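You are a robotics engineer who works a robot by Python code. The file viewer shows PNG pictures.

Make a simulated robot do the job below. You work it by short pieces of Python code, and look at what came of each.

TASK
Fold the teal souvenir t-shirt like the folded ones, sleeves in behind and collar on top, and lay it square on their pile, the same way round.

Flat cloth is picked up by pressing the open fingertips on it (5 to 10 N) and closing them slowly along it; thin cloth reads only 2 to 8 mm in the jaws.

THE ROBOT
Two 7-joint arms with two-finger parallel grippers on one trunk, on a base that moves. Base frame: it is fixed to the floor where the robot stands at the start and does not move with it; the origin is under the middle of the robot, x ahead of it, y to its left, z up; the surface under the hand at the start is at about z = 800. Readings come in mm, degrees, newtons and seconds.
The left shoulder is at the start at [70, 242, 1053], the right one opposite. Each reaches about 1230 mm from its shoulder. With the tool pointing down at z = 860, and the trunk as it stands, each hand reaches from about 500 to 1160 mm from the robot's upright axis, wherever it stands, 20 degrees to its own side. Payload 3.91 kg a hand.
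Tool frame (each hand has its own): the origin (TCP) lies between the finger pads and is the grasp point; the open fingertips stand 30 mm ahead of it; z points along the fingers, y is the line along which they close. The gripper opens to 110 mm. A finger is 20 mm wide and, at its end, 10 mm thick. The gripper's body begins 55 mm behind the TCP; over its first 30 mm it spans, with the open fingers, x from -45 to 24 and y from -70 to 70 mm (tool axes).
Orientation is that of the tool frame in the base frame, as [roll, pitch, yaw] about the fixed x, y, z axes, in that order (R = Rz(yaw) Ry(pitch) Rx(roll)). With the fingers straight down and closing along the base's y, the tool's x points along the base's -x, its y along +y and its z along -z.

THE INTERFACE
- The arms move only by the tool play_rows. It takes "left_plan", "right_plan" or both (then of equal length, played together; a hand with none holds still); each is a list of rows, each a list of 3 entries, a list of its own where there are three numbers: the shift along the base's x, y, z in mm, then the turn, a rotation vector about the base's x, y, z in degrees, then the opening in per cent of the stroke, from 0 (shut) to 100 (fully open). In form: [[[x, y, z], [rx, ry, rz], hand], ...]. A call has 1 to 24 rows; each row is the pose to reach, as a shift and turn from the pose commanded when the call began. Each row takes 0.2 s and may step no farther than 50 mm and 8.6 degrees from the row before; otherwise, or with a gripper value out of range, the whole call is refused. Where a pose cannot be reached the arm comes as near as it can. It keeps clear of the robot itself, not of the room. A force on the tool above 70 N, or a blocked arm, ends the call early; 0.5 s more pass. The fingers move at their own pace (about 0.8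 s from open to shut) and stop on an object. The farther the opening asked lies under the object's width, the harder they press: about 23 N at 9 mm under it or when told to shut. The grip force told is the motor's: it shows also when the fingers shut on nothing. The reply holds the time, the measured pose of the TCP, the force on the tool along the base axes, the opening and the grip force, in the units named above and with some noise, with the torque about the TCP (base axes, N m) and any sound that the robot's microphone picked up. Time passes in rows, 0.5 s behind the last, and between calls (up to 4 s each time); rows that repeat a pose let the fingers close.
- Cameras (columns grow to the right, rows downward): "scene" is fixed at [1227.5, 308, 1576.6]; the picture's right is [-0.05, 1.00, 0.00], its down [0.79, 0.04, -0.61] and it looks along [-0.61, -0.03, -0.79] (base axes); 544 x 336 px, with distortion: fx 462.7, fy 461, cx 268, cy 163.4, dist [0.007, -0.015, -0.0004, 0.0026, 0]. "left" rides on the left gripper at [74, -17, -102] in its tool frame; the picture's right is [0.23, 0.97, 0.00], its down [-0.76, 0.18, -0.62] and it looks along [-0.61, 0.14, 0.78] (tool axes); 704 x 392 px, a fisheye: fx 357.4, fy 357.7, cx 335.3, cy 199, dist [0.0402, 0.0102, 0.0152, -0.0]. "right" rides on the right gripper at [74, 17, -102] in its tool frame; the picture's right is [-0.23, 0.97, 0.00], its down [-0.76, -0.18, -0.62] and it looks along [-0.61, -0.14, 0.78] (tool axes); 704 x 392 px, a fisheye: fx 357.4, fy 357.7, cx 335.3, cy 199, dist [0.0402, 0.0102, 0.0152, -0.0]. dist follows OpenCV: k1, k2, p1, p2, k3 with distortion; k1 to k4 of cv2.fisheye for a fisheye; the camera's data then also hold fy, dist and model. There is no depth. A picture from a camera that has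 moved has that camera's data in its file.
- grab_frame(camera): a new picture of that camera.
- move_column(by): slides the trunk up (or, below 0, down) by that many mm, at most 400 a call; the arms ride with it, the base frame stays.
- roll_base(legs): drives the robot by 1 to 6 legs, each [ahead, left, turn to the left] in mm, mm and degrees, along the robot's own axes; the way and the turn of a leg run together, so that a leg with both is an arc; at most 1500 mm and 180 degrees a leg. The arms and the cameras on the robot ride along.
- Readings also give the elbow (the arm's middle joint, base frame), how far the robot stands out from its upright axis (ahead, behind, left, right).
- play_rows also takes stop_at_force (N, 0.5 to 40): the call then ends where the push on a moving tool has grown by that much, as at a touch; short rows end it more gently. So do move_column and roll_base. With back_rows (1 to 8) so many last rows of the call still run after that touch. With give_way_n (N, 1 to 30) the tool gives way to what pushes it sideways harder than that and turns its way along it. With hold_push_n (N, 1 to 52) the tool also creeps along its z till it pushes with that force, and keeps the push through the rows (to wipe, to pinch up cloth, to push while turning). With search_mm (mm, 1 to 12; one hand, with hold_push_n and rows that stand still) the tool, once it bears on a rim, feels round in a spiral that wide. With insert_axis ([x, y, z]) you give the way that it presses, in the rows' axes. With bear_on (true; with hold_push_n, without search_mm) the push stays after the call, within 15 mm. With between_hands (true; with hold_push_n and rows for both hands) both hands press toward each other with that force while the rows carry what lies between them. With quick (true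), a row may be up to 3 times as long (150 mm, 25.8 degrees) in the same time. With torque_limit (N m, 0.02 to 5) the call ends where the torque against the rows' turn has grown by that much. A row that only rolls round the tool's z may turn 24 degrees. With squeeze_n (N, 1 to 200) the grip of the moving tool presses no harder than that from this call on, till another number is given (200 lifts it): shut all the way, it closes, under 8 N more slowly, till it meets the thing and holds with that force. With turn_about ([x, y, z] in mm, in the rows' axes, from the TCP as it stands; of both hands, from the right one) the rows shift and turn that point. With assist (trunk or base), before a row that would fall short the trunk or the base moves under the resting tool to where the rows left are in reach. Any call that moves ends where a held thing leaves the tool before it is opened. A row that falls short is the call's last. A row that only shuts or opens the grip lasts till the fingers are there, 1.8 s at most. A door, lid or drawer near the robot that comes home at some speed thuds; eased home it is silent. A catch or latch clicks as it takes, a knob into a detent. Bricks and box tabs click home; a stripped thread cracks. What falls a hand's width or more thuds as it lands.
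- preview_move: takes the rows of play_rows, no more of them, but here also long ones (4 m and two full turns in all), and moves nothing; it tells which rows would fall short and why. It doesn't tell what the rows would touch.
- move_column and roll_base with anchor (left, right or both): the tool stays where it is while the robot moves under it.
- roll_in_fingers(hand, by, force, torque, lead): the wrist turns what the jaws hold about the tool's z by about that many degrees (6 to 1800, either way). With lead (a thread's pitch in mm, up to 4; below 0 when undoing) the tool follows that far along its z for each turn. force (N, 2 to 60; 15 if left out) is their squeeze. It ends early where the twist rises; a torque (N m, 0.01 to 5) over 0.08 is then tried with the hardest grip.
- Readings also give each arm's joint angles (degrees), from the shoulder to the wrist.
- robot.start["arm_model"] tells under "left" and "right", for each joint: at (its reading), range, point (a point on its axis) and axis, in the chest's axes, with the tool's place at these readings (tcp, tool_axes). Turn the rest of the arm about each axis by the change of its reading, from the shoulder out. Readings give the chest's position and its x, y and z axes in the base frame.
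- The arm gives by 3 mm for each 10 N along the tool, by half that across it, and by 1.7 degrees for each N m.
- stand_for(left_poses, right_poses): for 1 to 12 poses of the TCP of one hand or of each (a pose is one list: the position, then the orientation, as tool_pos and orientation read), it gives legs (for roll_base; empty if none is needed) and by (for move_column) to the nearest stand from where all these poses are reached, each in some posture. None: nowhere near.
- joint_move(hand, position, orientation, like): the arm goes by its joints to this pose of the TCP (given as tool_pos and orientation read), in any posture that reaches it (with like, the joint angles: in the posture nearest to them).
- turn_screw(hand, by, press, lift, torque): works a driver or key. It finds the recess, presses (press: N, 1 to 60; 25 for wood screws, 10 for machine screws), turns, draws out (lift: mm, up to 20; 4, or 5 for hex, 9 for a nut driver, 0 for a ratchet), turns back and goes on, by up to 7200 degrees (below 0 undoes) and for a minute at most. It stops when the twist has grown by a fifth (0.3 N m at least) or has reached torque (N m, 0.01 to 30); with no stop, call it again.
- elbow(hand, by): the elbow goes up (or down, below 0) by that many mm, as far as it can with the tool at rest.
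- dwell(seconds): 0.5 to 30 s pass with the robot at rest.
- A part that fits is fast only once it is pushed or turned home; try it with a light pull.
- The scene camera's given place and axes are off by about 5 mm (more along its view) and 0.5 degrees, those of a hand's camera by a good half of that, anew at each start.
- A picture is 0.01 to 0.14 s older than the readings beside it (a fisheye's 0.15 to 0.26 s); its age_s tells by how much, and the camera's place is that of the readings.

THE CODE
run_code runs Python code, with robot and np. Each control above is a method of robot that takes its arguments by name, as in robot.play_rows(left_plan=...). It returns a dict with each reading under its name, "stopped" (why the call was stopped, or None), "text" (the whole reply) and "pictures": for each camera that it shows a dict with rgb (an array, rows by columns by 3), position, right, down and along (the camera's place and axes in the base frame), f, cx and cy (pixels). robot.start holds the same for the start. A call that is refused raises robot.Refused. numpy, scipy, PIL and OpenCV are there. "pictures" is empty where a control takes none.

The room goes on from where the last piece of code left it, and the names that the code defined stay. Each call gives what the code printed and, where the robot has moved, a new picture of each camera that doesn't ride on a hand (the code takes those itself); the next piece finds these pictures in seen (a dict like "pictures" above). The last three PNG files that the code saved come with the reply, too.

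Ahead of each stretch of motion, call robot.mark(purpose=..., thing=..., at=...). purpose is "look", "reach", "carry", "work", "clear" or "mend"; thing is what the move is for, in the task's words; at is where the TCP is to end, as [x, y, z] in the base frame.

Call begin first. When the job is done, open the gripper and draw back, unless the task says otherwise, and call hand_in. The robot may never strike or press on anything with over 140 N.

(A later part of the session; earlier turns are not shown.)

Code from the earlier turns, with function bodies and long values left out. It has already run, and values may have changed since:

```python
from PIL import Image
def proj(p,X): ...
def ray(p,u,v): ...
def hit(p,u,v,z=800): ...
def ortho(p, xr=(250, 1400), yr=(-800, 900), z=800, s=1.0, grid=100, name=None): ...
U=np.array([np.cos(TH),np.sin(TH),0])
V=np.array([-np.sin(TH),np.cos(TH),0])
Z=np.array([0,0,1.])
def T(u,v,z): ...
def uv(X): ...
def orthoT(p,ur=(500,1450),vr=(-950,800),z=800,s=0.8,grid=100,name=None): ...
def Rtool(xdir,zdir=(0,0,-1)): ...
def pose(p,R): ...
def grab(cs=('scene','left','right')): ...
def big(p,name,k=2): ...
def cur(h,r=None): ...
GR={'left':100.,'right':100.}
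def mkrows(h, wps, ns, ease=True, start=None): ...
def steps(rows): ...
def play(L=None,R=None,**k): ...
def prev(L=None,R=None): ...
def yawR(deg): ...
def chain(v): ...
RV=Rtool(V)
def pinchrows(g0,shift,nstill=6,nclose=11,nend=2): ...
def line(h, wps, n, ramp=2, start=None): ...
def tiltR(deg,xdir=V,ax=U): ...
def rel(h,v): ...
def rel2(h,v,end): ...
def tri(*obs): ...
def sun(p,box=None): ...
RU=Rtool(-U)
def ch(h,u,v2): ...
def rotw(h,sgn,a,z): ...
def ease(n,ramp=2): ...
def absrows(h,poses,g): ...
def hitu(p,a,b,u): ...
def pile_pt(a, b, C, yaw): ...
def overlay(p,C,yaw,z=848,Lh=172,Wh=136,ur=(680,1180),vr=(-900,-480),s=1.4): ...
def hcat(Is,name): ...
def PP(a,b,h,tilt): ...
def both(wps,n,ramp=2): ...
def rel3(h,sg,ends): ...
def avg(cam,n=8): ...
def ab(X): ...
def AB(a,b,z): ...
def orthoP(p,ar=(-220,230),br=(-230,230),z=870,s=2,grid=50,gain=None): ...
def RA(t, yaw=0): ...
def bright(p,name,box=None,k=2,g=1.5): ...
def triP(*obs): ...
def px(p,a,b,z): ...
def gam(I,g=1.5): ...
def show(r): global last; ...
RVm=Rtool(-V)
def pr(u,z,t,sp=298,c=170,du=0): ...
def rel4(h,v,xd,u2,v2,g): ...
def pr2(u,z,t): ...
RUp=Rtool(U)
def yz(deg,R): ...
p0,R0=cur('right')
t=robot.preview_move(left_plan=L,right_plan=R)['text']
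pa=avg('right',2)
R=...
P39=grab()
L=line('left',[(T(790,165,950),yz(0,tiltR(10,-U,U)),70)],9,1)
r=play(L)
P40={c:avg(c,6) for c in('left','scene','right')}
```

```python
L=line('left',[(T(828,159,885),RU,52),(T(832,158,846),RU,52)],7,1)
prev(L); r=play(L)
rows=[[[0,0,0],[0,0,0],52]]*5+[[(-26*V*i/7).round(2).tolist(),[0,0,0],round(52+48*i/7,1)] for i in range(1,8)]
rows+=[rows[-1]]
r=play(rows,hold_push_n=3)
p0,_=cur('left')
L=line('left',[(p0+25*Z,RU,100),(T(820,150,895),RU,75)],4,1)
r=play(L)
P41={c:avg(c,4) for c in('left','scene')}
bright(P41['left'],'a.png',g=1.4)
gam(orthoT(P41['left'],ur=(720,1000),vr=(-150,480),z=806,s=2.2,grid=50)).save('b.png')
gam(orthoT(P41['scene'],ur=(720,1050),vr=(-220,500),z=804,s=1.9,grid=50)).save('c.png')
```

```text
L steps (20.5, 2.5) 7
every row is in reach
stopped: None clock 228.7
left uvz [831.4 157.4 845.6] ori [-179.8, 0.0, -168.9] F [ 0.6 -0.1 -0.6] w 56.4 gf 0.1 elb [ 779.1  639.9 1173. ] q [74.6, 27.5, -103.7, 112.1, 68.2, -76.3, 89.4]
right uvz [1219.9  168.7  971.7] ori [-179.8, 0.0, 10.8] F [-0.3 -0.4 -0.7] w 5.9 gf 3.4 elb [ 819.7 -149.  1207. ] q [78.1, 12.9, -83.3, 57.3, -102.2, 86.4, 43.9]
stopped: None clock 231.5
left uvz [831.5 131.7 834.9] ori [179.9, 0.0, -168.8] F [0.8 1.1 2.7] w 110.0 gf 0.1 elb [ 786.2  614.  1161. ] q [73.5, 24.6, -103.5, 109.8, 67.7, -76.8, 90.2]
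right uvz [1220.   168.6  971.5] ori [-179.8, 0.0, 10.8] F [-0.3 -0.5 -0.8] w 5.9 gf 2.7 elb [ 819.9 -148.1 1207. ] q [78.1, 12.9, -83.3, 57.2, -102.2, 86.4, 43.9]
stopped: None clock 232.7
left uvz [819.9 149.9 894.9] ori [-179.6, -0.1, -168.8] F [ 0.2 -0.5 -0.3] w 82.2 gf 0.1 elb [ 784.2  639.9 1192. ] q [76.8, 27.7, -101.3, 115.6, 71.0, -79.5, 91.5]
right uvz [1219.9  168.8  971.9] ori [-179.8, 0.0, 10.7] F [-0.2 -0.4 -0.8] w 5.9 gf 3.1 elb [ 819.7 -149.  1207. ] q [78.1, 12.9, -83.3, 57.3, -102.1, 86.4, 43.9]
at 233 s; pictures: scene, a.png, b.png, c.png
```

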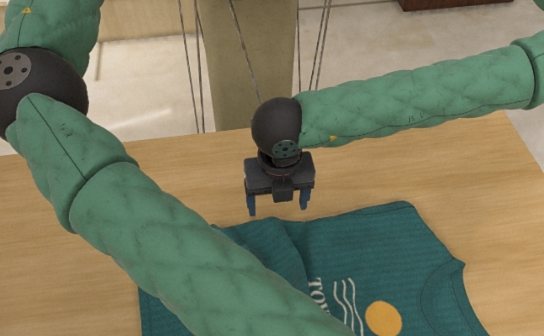

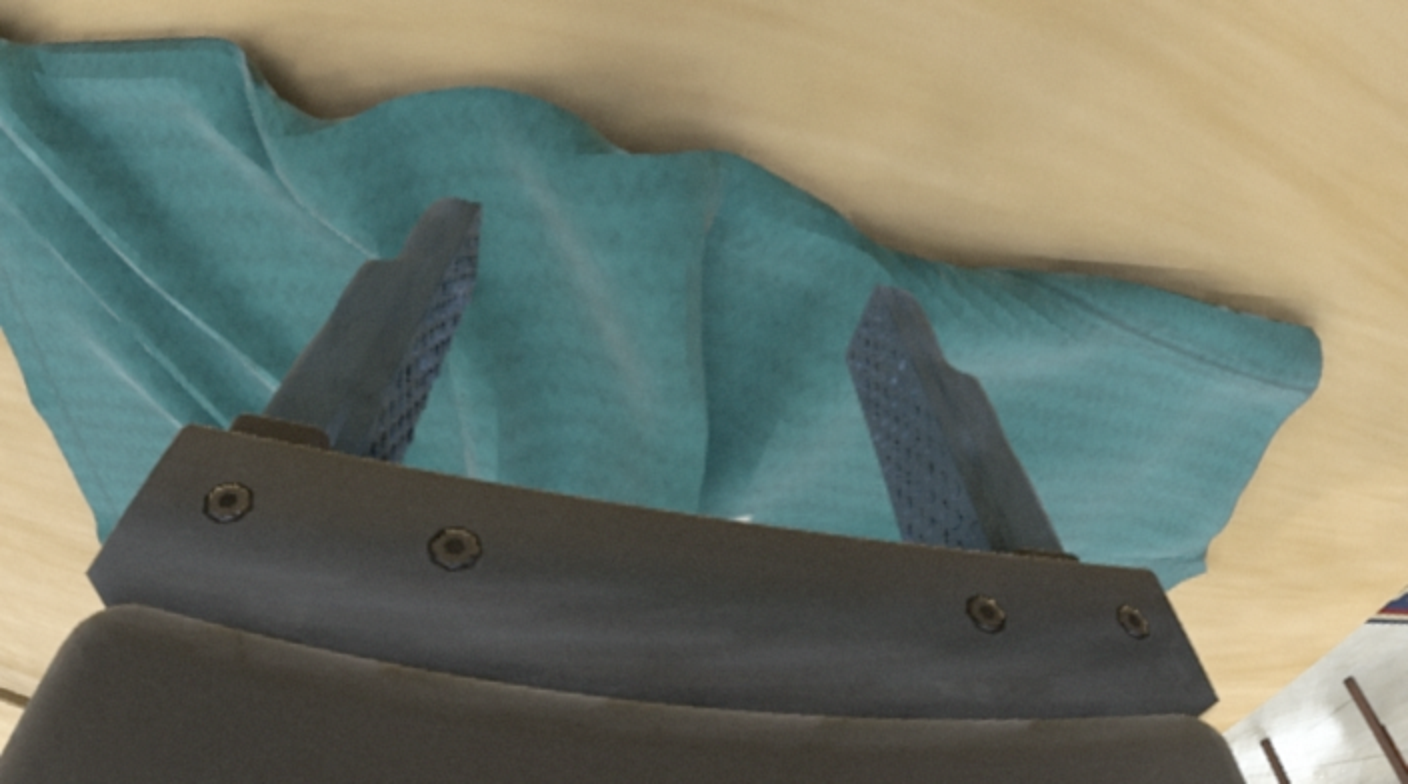

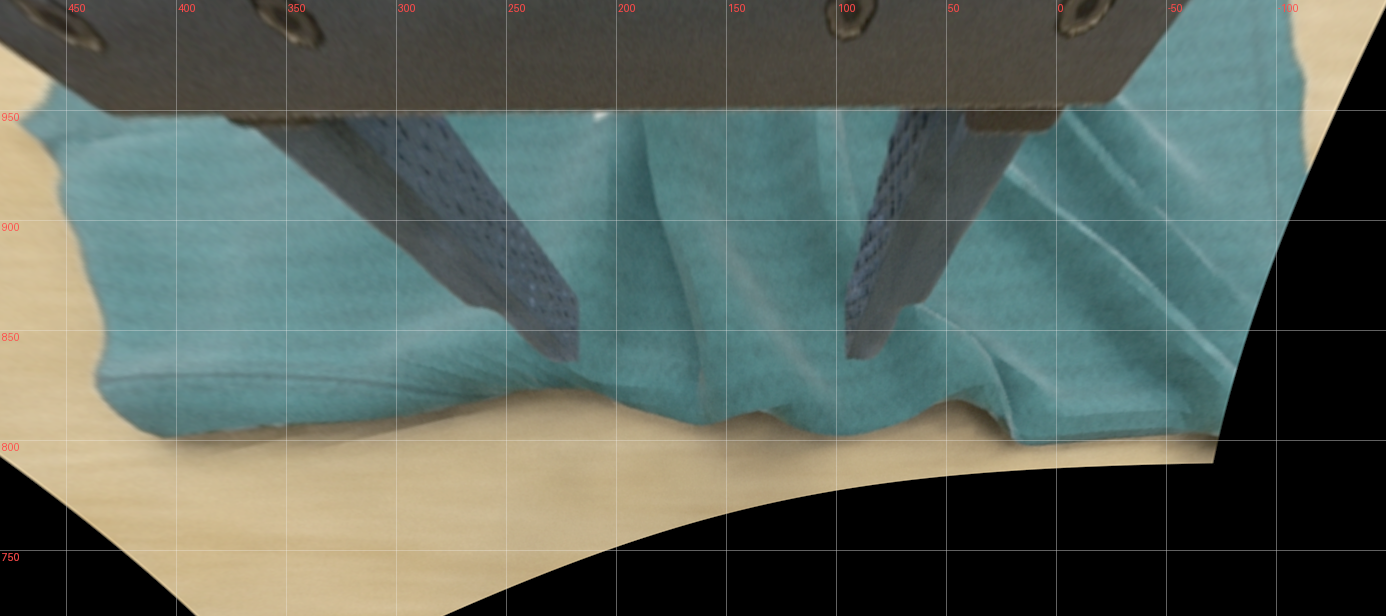

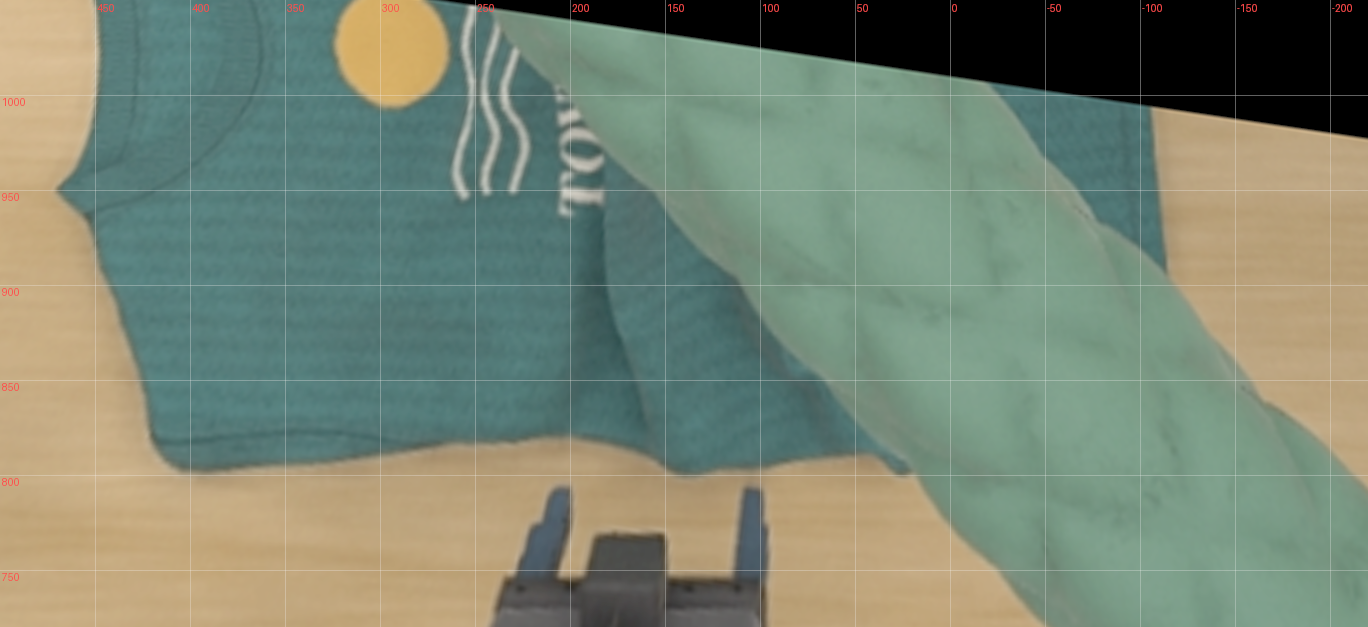

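```python
robot.mark(purpose='mend',thing='teal souvenir t-shirt',at=T(850,141,833).tolist())
L=line('left',[(T(846,142,872),RU,51),(T(850,141,850),RU,51)],5,1)
r=play(L)
r=play(pinchrows(51,0*U,nstill=7,nclose=10,nend=3),hold_push_n=7)
pa=avg('left',2); bright(pa,'c.png',g=1.3)
if 2<r['left_gripper_width']<12:
    robot.mark(purpose='work',thing='teal souvenir t-shirt',at=T(735,300,1215).tolist())
    L=line('left',[(T(843,146,900),RU,0),(T(805,175,1060),RU,0),(T(745,270,1215),RU,0)],20,2)
    R=line('right',[(T(1215,165,1000),RUp,0),(T(1188,178,1095),RUp,0),(T(1130,270,1215),RUp,0)],20,2)
    pl0,pr0=cur('left')[0],cur('right')[0]
    print([round(float(np.linalg.norm(pr0+b[0]-pl0-a[0]))) for a,b in zip(L,R)])
    prev(L,R)
```

```text
stopped: None clock 234.0
left uvz [850.6 141.1 849.3] ori [-180.0, 0.3, -168.8] F [ 0.6 -0.2 -0.6] w 56.1 gf 0.1 elb [ 785.8  622.2 1172. ] q [74.6, 25.6, -102.6, 109.2, 69.1, -77.0, 88.3]
right uvz [1219.9  168.7  971.5] ori [-179.8, 0.0, 10.8] F [-0.2 -0.3 -0.7] w 5.9 gf 3.1 elb [ 819.7 -149.  1207. ] q [78.1, 12.9, -83.4, 57.3, -102.2, 86.4, 43.9]
stopped: None clock 243.2
left uvz [850.8 140.9 832.9] ori [179.9, 0.1, -169.1] F [ 0.1 -0.7  7.2] w 7.8 gf 7.1 elb [ 783.5  620.6 1161. ] q [73.3, 25.4, -102.8, 108.0, 68.1, -76.4, 87.4]
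right uvz [1219.9  168.6  971.8] ori [-179.8, 0.0, 10.8] F [-0.2 -0.3 -0.6] w 5.9 gf 2.9 elb [ 819.9 -148.1 1207. ] q [78.1, 12.8, -83.4, 57.1, -102.2, 86.4, 43.8]
[394, 392, 389, 387, 385, 383, 381, 380, 379, 378, 378, 378, 378, 379, 379, 380, 382, 383, 384, 385]
L steps (24.7, 0.1) 20
R steps (17.6, 0.2) 20
every row is in reach
at 243 s; pictures: scene, c.png
```

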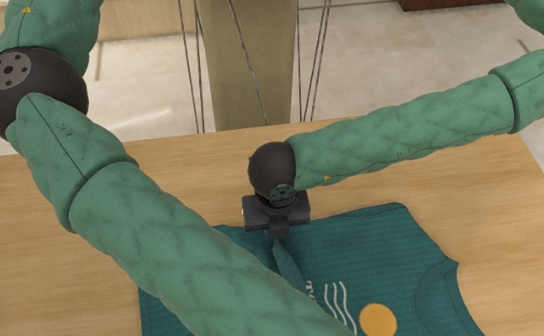

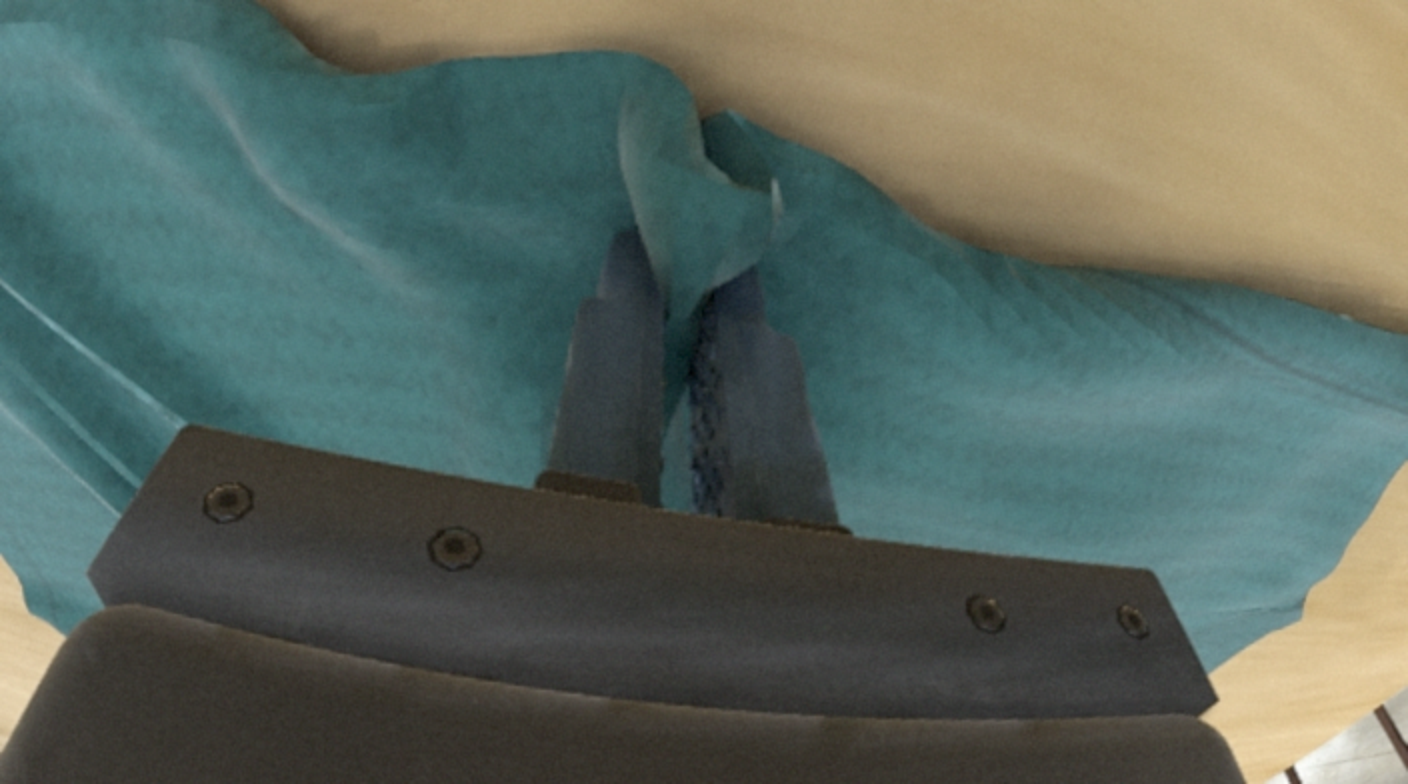

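```python
import inspect
print(cur('left')); print(cur('right')); print(GR)
print(len(L), L[-1], R[-1])
```

```text
(array([807.2, 303.5, 832.9]), Rotation.from_matrix(array([[-0.98195722, -0.18909815,  0.0013838 ],
                            [-0.18909515,  0.98195664,  0.00204387],
                            [-0.00174533,  0.00174533, -0.99999695]])))
(array([1163.9,  402.3,  971.8]), Rotation.from_matrix(array([[ 9.82287251e-01,  1.87380173e-01, -6.54082851e-04],
                            [ 1.87381315e-01, -9.82281266e-01,  3.42882238e-03],
                            [ 0.00000000e+00, -3.49065142e-03, -9.99993908e-01]])))
{'left': 0.0, 'right': 0.0}
20 [[-128.83, 106.06, 382.1], [-0.12, 0.08, 0.3], 0.0] [[-107.86, 82.04, 243.2], [-0.2, -0.04, 0.4], 0.0]
at 243 s; pictures: none, as the robot has not moved
```

```python
ps=grab()
Image.fromarray(ps['scene']['rgb']).resize((1088,672),Image.BICUBIC).save('s.png')
Image.fromarray(np.vstack([ps['left']['rgb'],ps['right']['rgb']])).save('h.png')
show(last)
prev(L,R)
for l,r in zip(L,R): print(l[0],r[0], np.linalg.norm(cur('left')[0]+l[0]-cur('right')[0]-r[0]).round(1))
```

```text
stopped: None clock 243.2
left uvz [850.8 140.9 832.9] ori [179.9, 0.1, -169.1] F [ 0.1 -0.7  7.2] w 7.8 gf 7.1 elb [ 783.5  620.6 1161. ] q [73.3, 25.4, -102.8, 108.0, 68.1, -76.4, 87.4]
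right uvz [1219.9  168.6  971.8] ori [-179.8, 0.0, 10.8] F [-0.2 -0.3 -0.6] w 5.9 gf 2.9 elb [ 819.9 -148.1 1207. ] q [78.1, 12.8, -83.4, 57.1, -102.2, 86.4, 43.8]
L steps (24.7, 0.1) 20
R steps (17.6, 0.2) 20
every row is in reach
[-0.74, 0.26, 7.89] [-0.61, -1.14, 5.29] 394.2
[-2.45, 0.9, 23.62] [-2.03, -3.26, 15.83] 392.0
[-5.51, 2.15, 47.09] [-4.72, -4.44, 31.53] 389.2
[-9.16, 3.69, 70.31] [-8.19, -4.07, 47.38] 386.9
[-13.55, 5.53, 93.57] [-12.35, -3.26, 63.36] 384.7
[-18.71, 7.73, 116.91] [-17.08, -2.06, 79.24] 382.8
[-24.53, 10.3, 140.17] [-22.23, -0.55, 94.75] 381.3
[-30.89, 13.29, 163.17] [-27.69, 1.21, 109.66] 379.9
[-37.69, 16.7, 185.74] [-33.31, 3.14, 123.72] 378.9
[-44.82, 20.57, 207.7] [-39.17, 5.93, 137.18] 378.2
[-52.16, 24.92, 228.89] [-45.4, 10.13, 150.38] 377.9
[-59.91, 30.5, 249.5] [-51.99, 15.64, 163.3] 377.9
[-68.24, 37.69, 269.73] [-58.94, 22.35, 175.9] 378.1
[-77.12, 46.36, 289.57] [-66.24, 30.17, 188.15] 378.6
[-86.53, 56.32, 308.99] [-73.89, 38.97, 200.03] 379.4
[-96.43, 67.44, 327.98] [-81.89, 48.67, 211.5] 380.4
[-106.8, 79.54, 346.5] [-90.21, 59.15, 222.54] 381.7
[-117.61, 92.47, 364.55] [-98.88, 70.31, 233.11] 383.2
[-125.05, 101.47, 376.31] [-104.83, 78.07, 239.89] 384.4
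[-128.83, 106.06, 382.1] [-107.86, 82.04, 243.2] 385.0
at 243 s; pictures: scene, s.png, h.png
```

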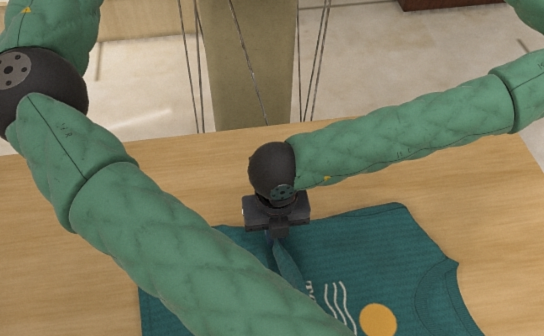

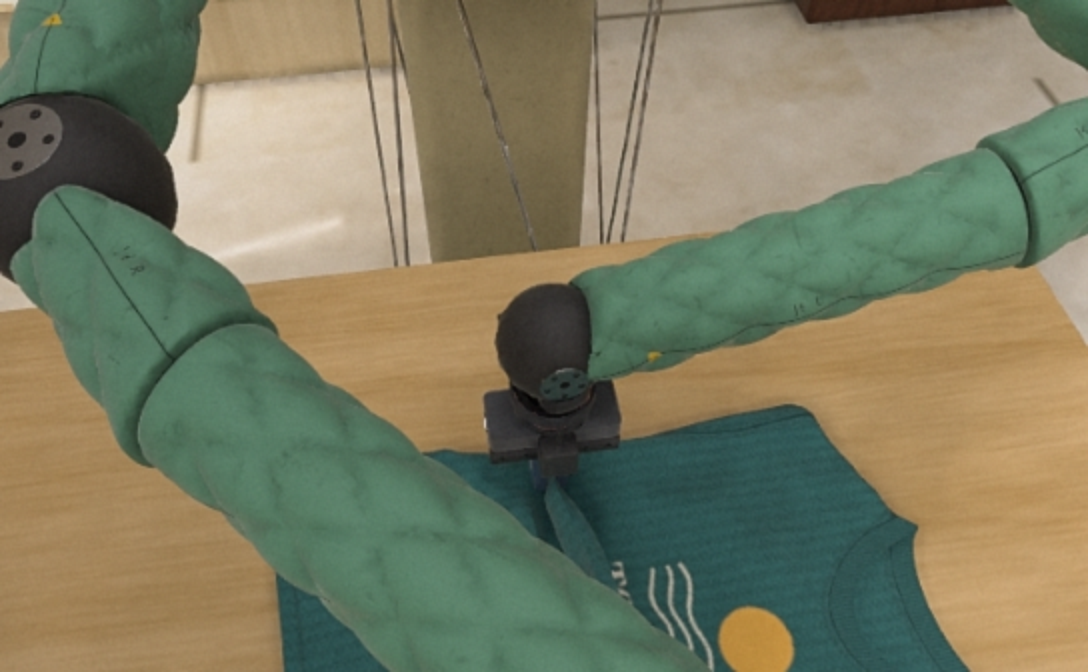

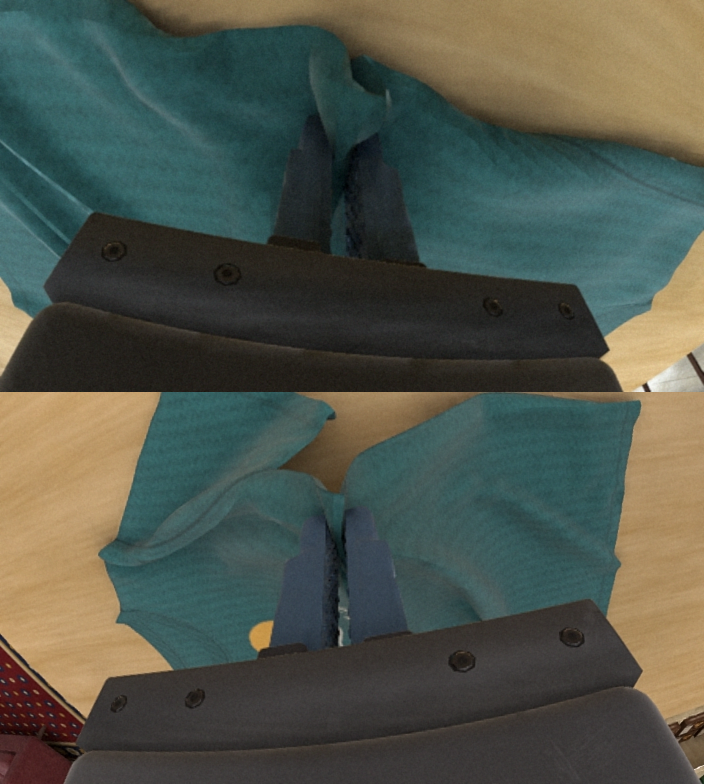

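```python
robot.mark(purpose='work',thing='teal souvenir t-shirt',at=T(745,270,1215).round(0).tolist())
r=play(L,R)
ps=grab()
Image.fromarray(ps['scene']['rgb']).resize((1088,672),Image.BICUBIC).save('s.png')
Image.fromarray(np.vstack([ps['left']['rgb'],ps['right']['rgb']])).save('h.png')
```

```text
stopped: None clock 248.2
left uvz [ 744.2  270.3 1212.1] ori [-180.0, 0.1, -168.6] F [ 0.7 -0.4 -1.6] w 6.2 gf 3.5 elb [ 720.4  765.6 1364. ] q [96.3, 43.3, -83.6, 135.3, 100.2, -94.5, 93.4]
right uvz [1130.3  270.6 1214.6] ori [-179.9, 0.1, 11.3] F [-0.2 -0.5 -0.6] w 5.9 gf 3.2 elb [ 832.8 -134.3 1320. ] q [89.8, 11.3, -78.0, 71.5, -94.3, 100.8, 59.1]
at 249 s; pictures: scene, s.png, h.png
```

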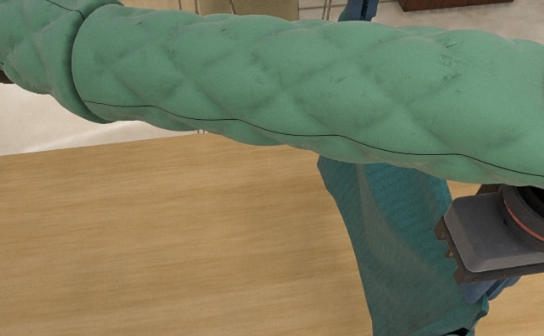

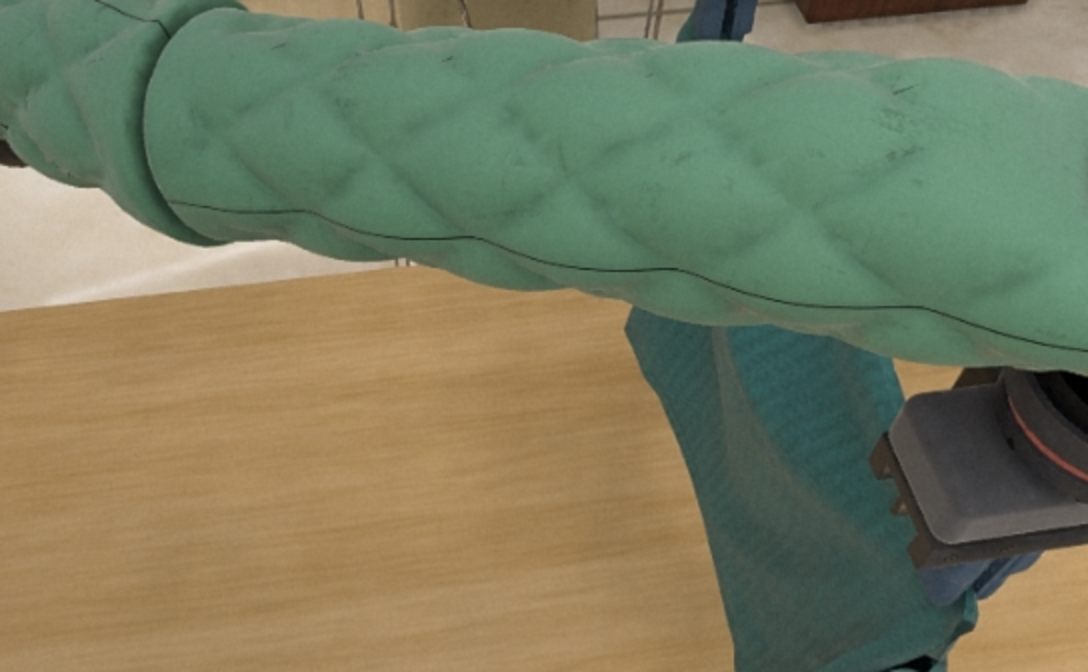

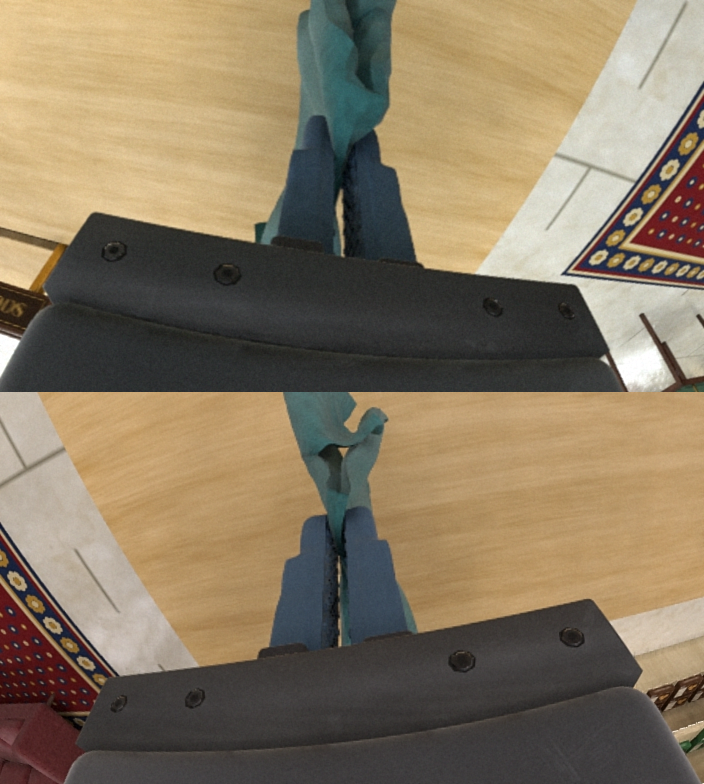

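```python
def laypath(u0,u1,xd):
    W=[(200,1192,3),(110,1132,9),(20,1042,16),(-70,932,24),(-130,862,29),(-152,846,30)]
    out=[]
    for i,(v,z,t) in enumerate(W):
        u=u0+(u1-u0)*min(1,(i+1)/2)
        out.append((T(u,v,z),tiltR(t,xd,V),0))
    return out
L=line('left',laypath(744,764,-U),24); R=line('right',laypath(1130,1155,U),24)
prev(L,R)
p=grab(('scene',))['scene']
for nm,X in [('near sleeve',T(620,290,900)),('near sleeve@480',T(620,480,900)),('near sleeve mid-lay',T(620,200,850))]:
    print(nm,proj(p,X[None]))
```

```text
L steps (26.5, 1.5) 24
R steps (26.5, 1.5) 24
every row is in reach
near sleeve (array([330.4736103]), array([107.61965877]), array([ True]))
near sleeve@480 (array([420.02513695]), array([97.7742532]), array([ True]))
near sleeve mid-lay (array([286.24318056]), array([128.93960414]), array([ True]))
at 250 s; pictures: scene
```

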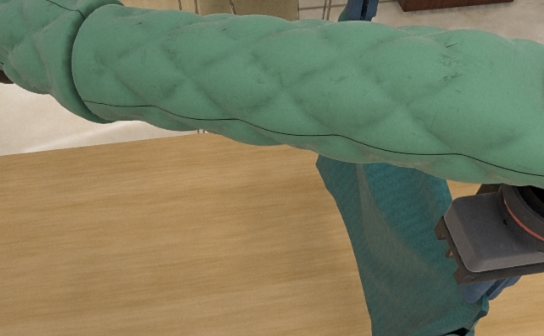

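```python
robot.mark(purpose='work',thing='teal souvenir t-shirt',at=T(764,-152,846).round(0).tolist())
r=play(L,R)
ps=grab()
Image.fromarray(ps['scene']['rgb']).resize((1088,672),Image.BICUBIC).save('s.png')
Image.fromarray(np.vstack([ps['left']['rgb'],ps['right']['rgb']])).save('h.png')
orthoT(ps['scene'],(500,1150),(-350,450),805,1.3,50,'o.png')
```

```text
stopped: None clock 255.7
left uvz [ 764.9 -153.1  845.9] ori [149.8, -0.1, -168.6] F [ 0.5  0.1 -0.6] w 5.9 gf 3.1 elb [ 789.1  227.  1188. ] q [77.2, -17.4, -111.0, 76.9, 85.4, -100.5, 98.7]
right uvz [1154.4 -152.7  845.9] ori [-150.2, -0.1, 11.3] F [ 0.9 -0.7  0.4] w 3.4 gf 23.4 elb [ 672.2 -389.  1106. ] q [59.6, 40.7, -67.7, 65.7, -82.7, 72.0, 14.6]
at 256 s; pictures: scene, s.png, h.png, o.png
```

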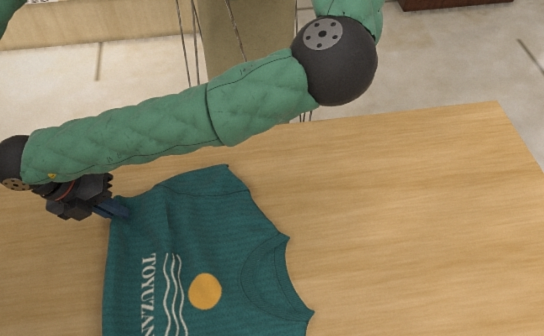

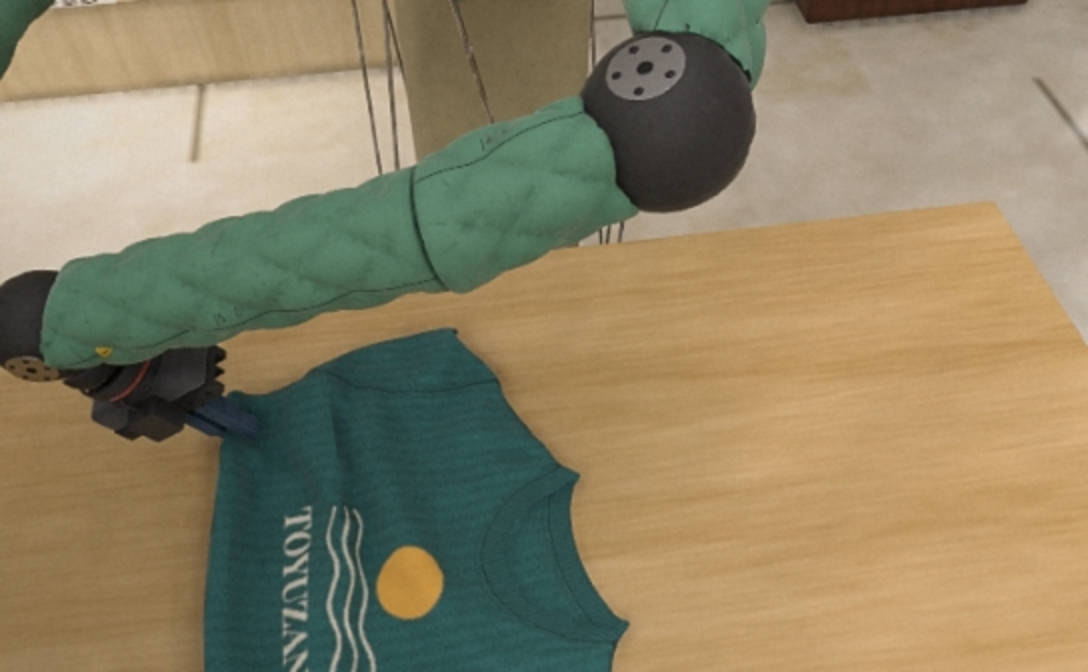

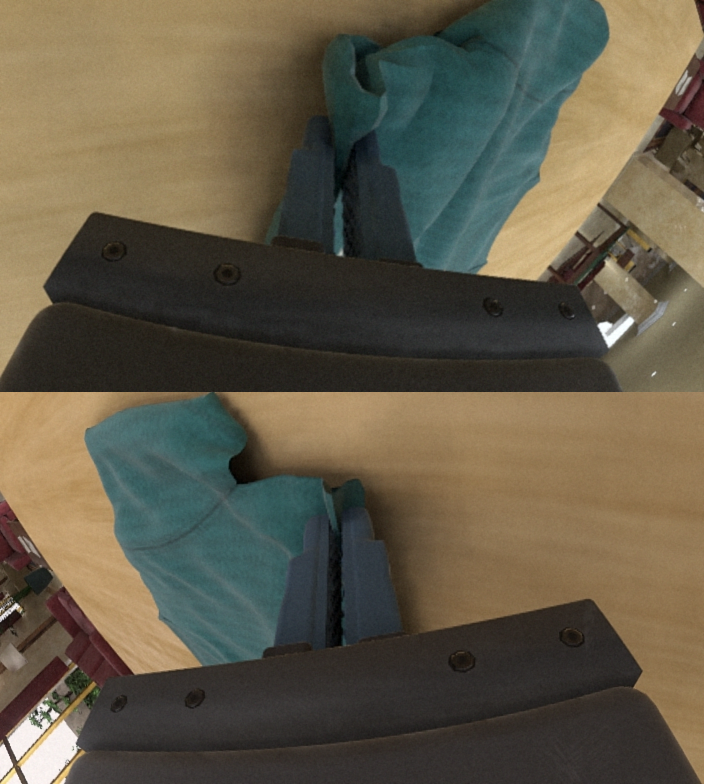

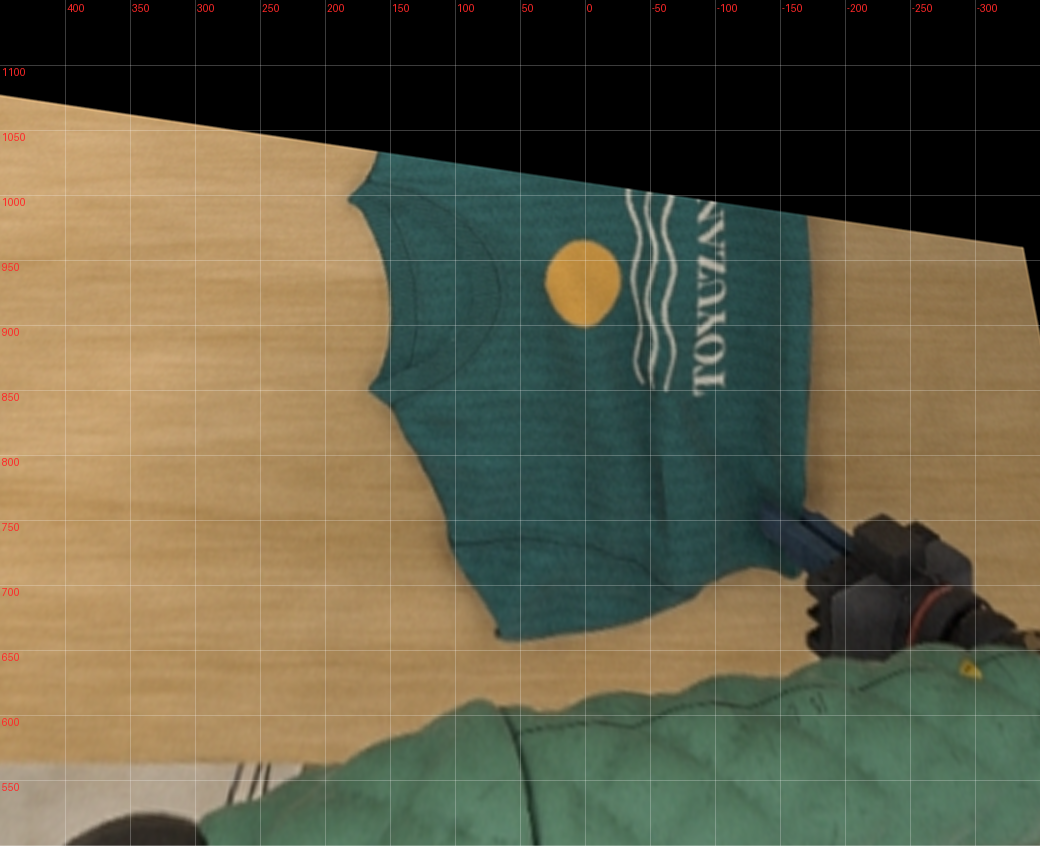

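```python
def release(h,xd,via,endp,endR,gend,n=24):
    p0,R0=cur(h)
    wps=[(p0,R0,22),(p0-22*V+26*Z,tiltR(26,xd,V),24),(p0-38*V+75*Z,tiltR(14,xd,V),30),via,(endp,endR,gend)]
    return mkrows(h,wps,[3,3,3,8,7])
L=release('left',-U,(T(775,-50,1005),yz(-45,RU),45),T(790,120,1030),RV,55)
R=release('right',U,(T(1050,-195,1005),yz(-45,RUp),45),T(930,-195,1030),RVm,55)
prev(L,R)
for h in ('left','right'):
    print(h,[ (j['range']) for j in robot.start['arm_model'][h]['joints']] if 'joints' in robot.start['arm_model'][h] else robot.start['arm_model'][h])
```

```text
L steps (27.2, 6.4) 24
R steps (19.6, 6.4) 24
every row is in reach
left {'at': [152.14, 79.92, -130.75, 115.12, 107.07, -104.56, 33.67], 'range': [[-66.0, 170.0], [-23.0, 147.0], [-147.0, 147.0], [2.0, 144.0], [-164.0, 164.0], [-115.0, 115.0], [-172.0, 172.0]], 'point': [[61.4, 151.9, 1.8], [61.4, 238.5, 2.1], [74.5, 398.1, 28.0], [139.2, 765.7, 101.6], [284.5, 710.5, 154.1], [556.5, 527.5, 242.3], [557.3, 528.0, 187.3]], 'axis': [[0.0, -1.0, -0.0038], [-0.8879, -0.0018, 0.4601], [-0.0805, -0.984, -0.1591], [0.3769, 0.1178, -0.9187], [-0.8013, 0.539, -0.2596], [-0.5548, -0.8319, -0.0148], [-0.0153, -0.0076, 0.9999]], 'slides': [False, False, False, False, False, False, False], 'tcp': [559.4, 529.0, 52.3], 'tool_axes': [[-0.9999, 0.0007, -0.0152], [0.0006, 1.0, 0.0076], [0.0153, 0.0076, -0.9999]]}
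right {'at': [112.7, 22.23, -88.27, 97.15, -68.12, 97.1, -103.35], 'range': [[-66.0, 170.0], [-23.0, 147.0], [-147.0, 147.0], [2.0, 144.0], [-164.0, 164.0], [-115.0, 115.0], [-172.0, 172.0]], 'point': [[61.5, -159.9, 0.6], [61.5, -246.5, 0.3], [199.5, -308.1, 59.2], [534.2, -417.5, 203.2], [603.4, -273.1, 238.7], [680.4, 54.4, 284.0], [681.3, 54.7, 229.0]], 'axis': [[0.0, -1.0, -0.0038], [0.3934, 0.0035, -0.9194], [0.8511, -0.3796, 0.3627], [-0.4037, -0.0315, 0.9143], [0.2271, 0.9647, 0.1335], [-0.9729, 0.2309, -0.014], [0.0159, 0.0064, -0.9999]], 'slides': [False, False, False, False, False, False, False], 'tcp': [683.5, 55.6, 94.0], 'tool_axes': [[-0.9999, 0.0001, -0.0159], [0.0, 1.0, 0.0064], [0.0159, 0.0064, -0.9999]]}
at 260 s; pictures: scene
```

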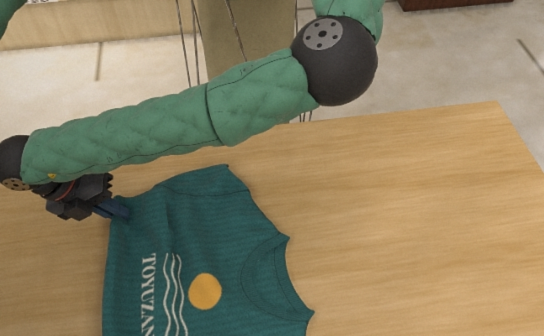

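```python
robot.mark(purpose='clear',thing='teal souvenir t-shirt',at=T(790,120,1030).round(0).tolist())
r=play(L,R)
pS,pL,pR=avg('scene',4),avg('left',6),avg('right',6)
Image.fromarray(np.vstack([pL['rgb'],pR['rgb']])).save('h.png')
a=orthoT(pR,(580,1380),(-260,260),810,1.2,50); b=orthoT(pL,(580,1380),(-260,260),810,1.2,50); c=orthoT(pS,(580,1380),(-260,260),810,1.2,50)
Image.fromarray(np.hstack([np.array(x) for x in (a,b,c)])).save('o.png')
```

```text
stopped: None clock 271.3
left uvz [ 789.5  120.9 1030.5] ori [-179.8, 0.3, 101.3] F [ 0.3 -0.3 -0.7] w 60.5 gf 0.0 elb [ 807.6  618.9 1305. ] q [89.2, 25.3, -100.2, 121.8, 83.4, -81.0, 7.7]
right uvz [ 930.8 -194.8 1030.7] ori [179.9, 0.0, -78.8] F [-0.1 -0.5 -0.1] w 61.4 gf 0.0 elb [ 549.9 -527.9 1222. ] q [67.1, 63.2, -71.8, 112.1, -100.7, 91.5, 136.6]
at 271 s; pictures: scene, h.png, o.png
```

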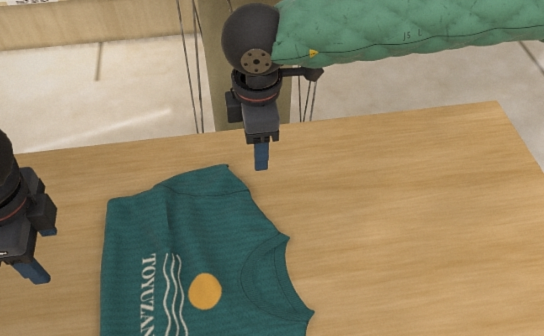

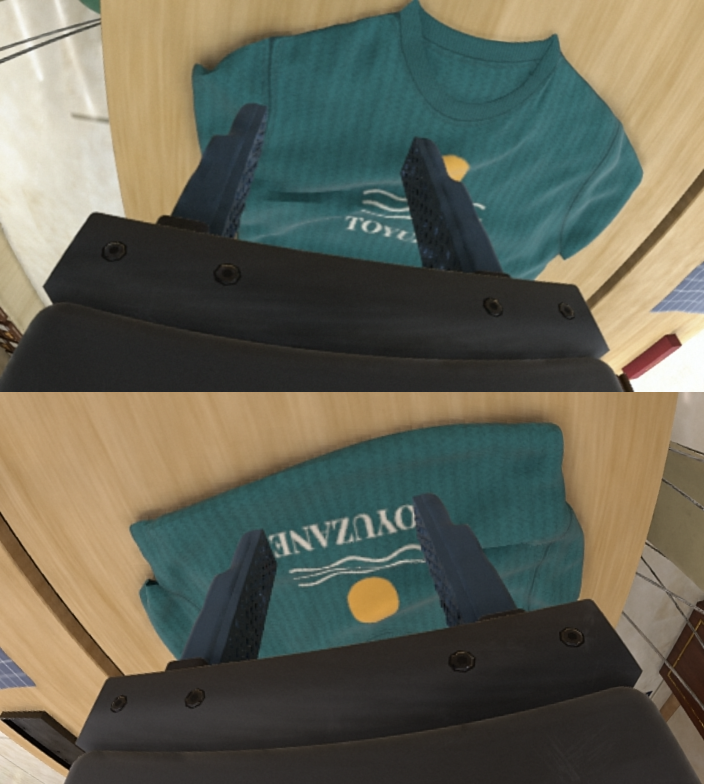

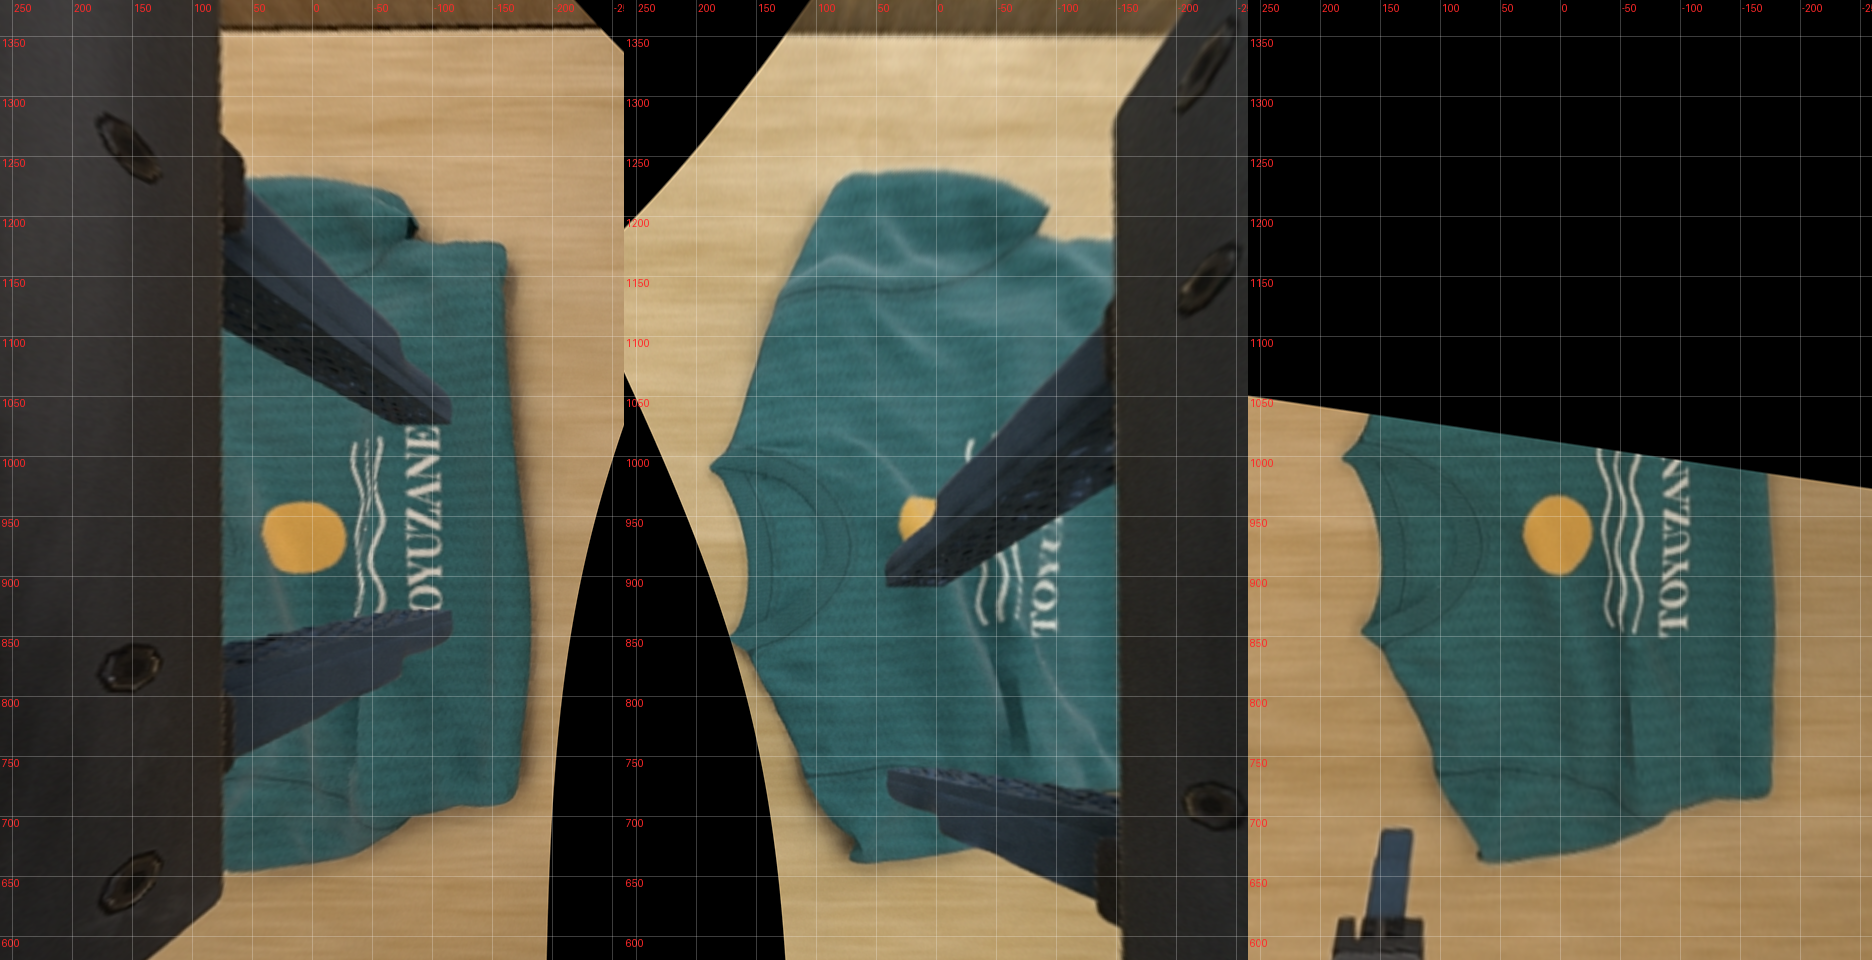

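```python
pS,pL,pR=avg('scene',16),avg('left',16),avg('right',16)
def enh(I,lo=None,hi=None):
    g=np.array(I)[...,1].astype('f4')
    m=(np.array(I)[...,0].astype(int)<np.array(I)[...,1].astype(int)-20)
    lo,hi=np.percentile(g[m],[1,99.5]) if lo is None else (lo,hi)
    return np.clip((g-lo)*255/(hi-lo),0,255).astype('u1')
ims=[orthoT(p,(640,1260),(-210,210),810,1.5,0) for p in (pR,pL,pS)]
Image.fromarray(np.hstack([enh(x) for x in ims])).save('o.png')
Image.fromarray(pL['rgb'][0:300,150:680]).resize((1590,900),Image.BICUBIC).save('l.png')
Image.fromarray(pS['rgb'][150:336,80:340]).resize((1300,930),Image.BICUBIC).save('s.png')
```

```text
at 271 s; pictures: o.png, l.png, s.png
```

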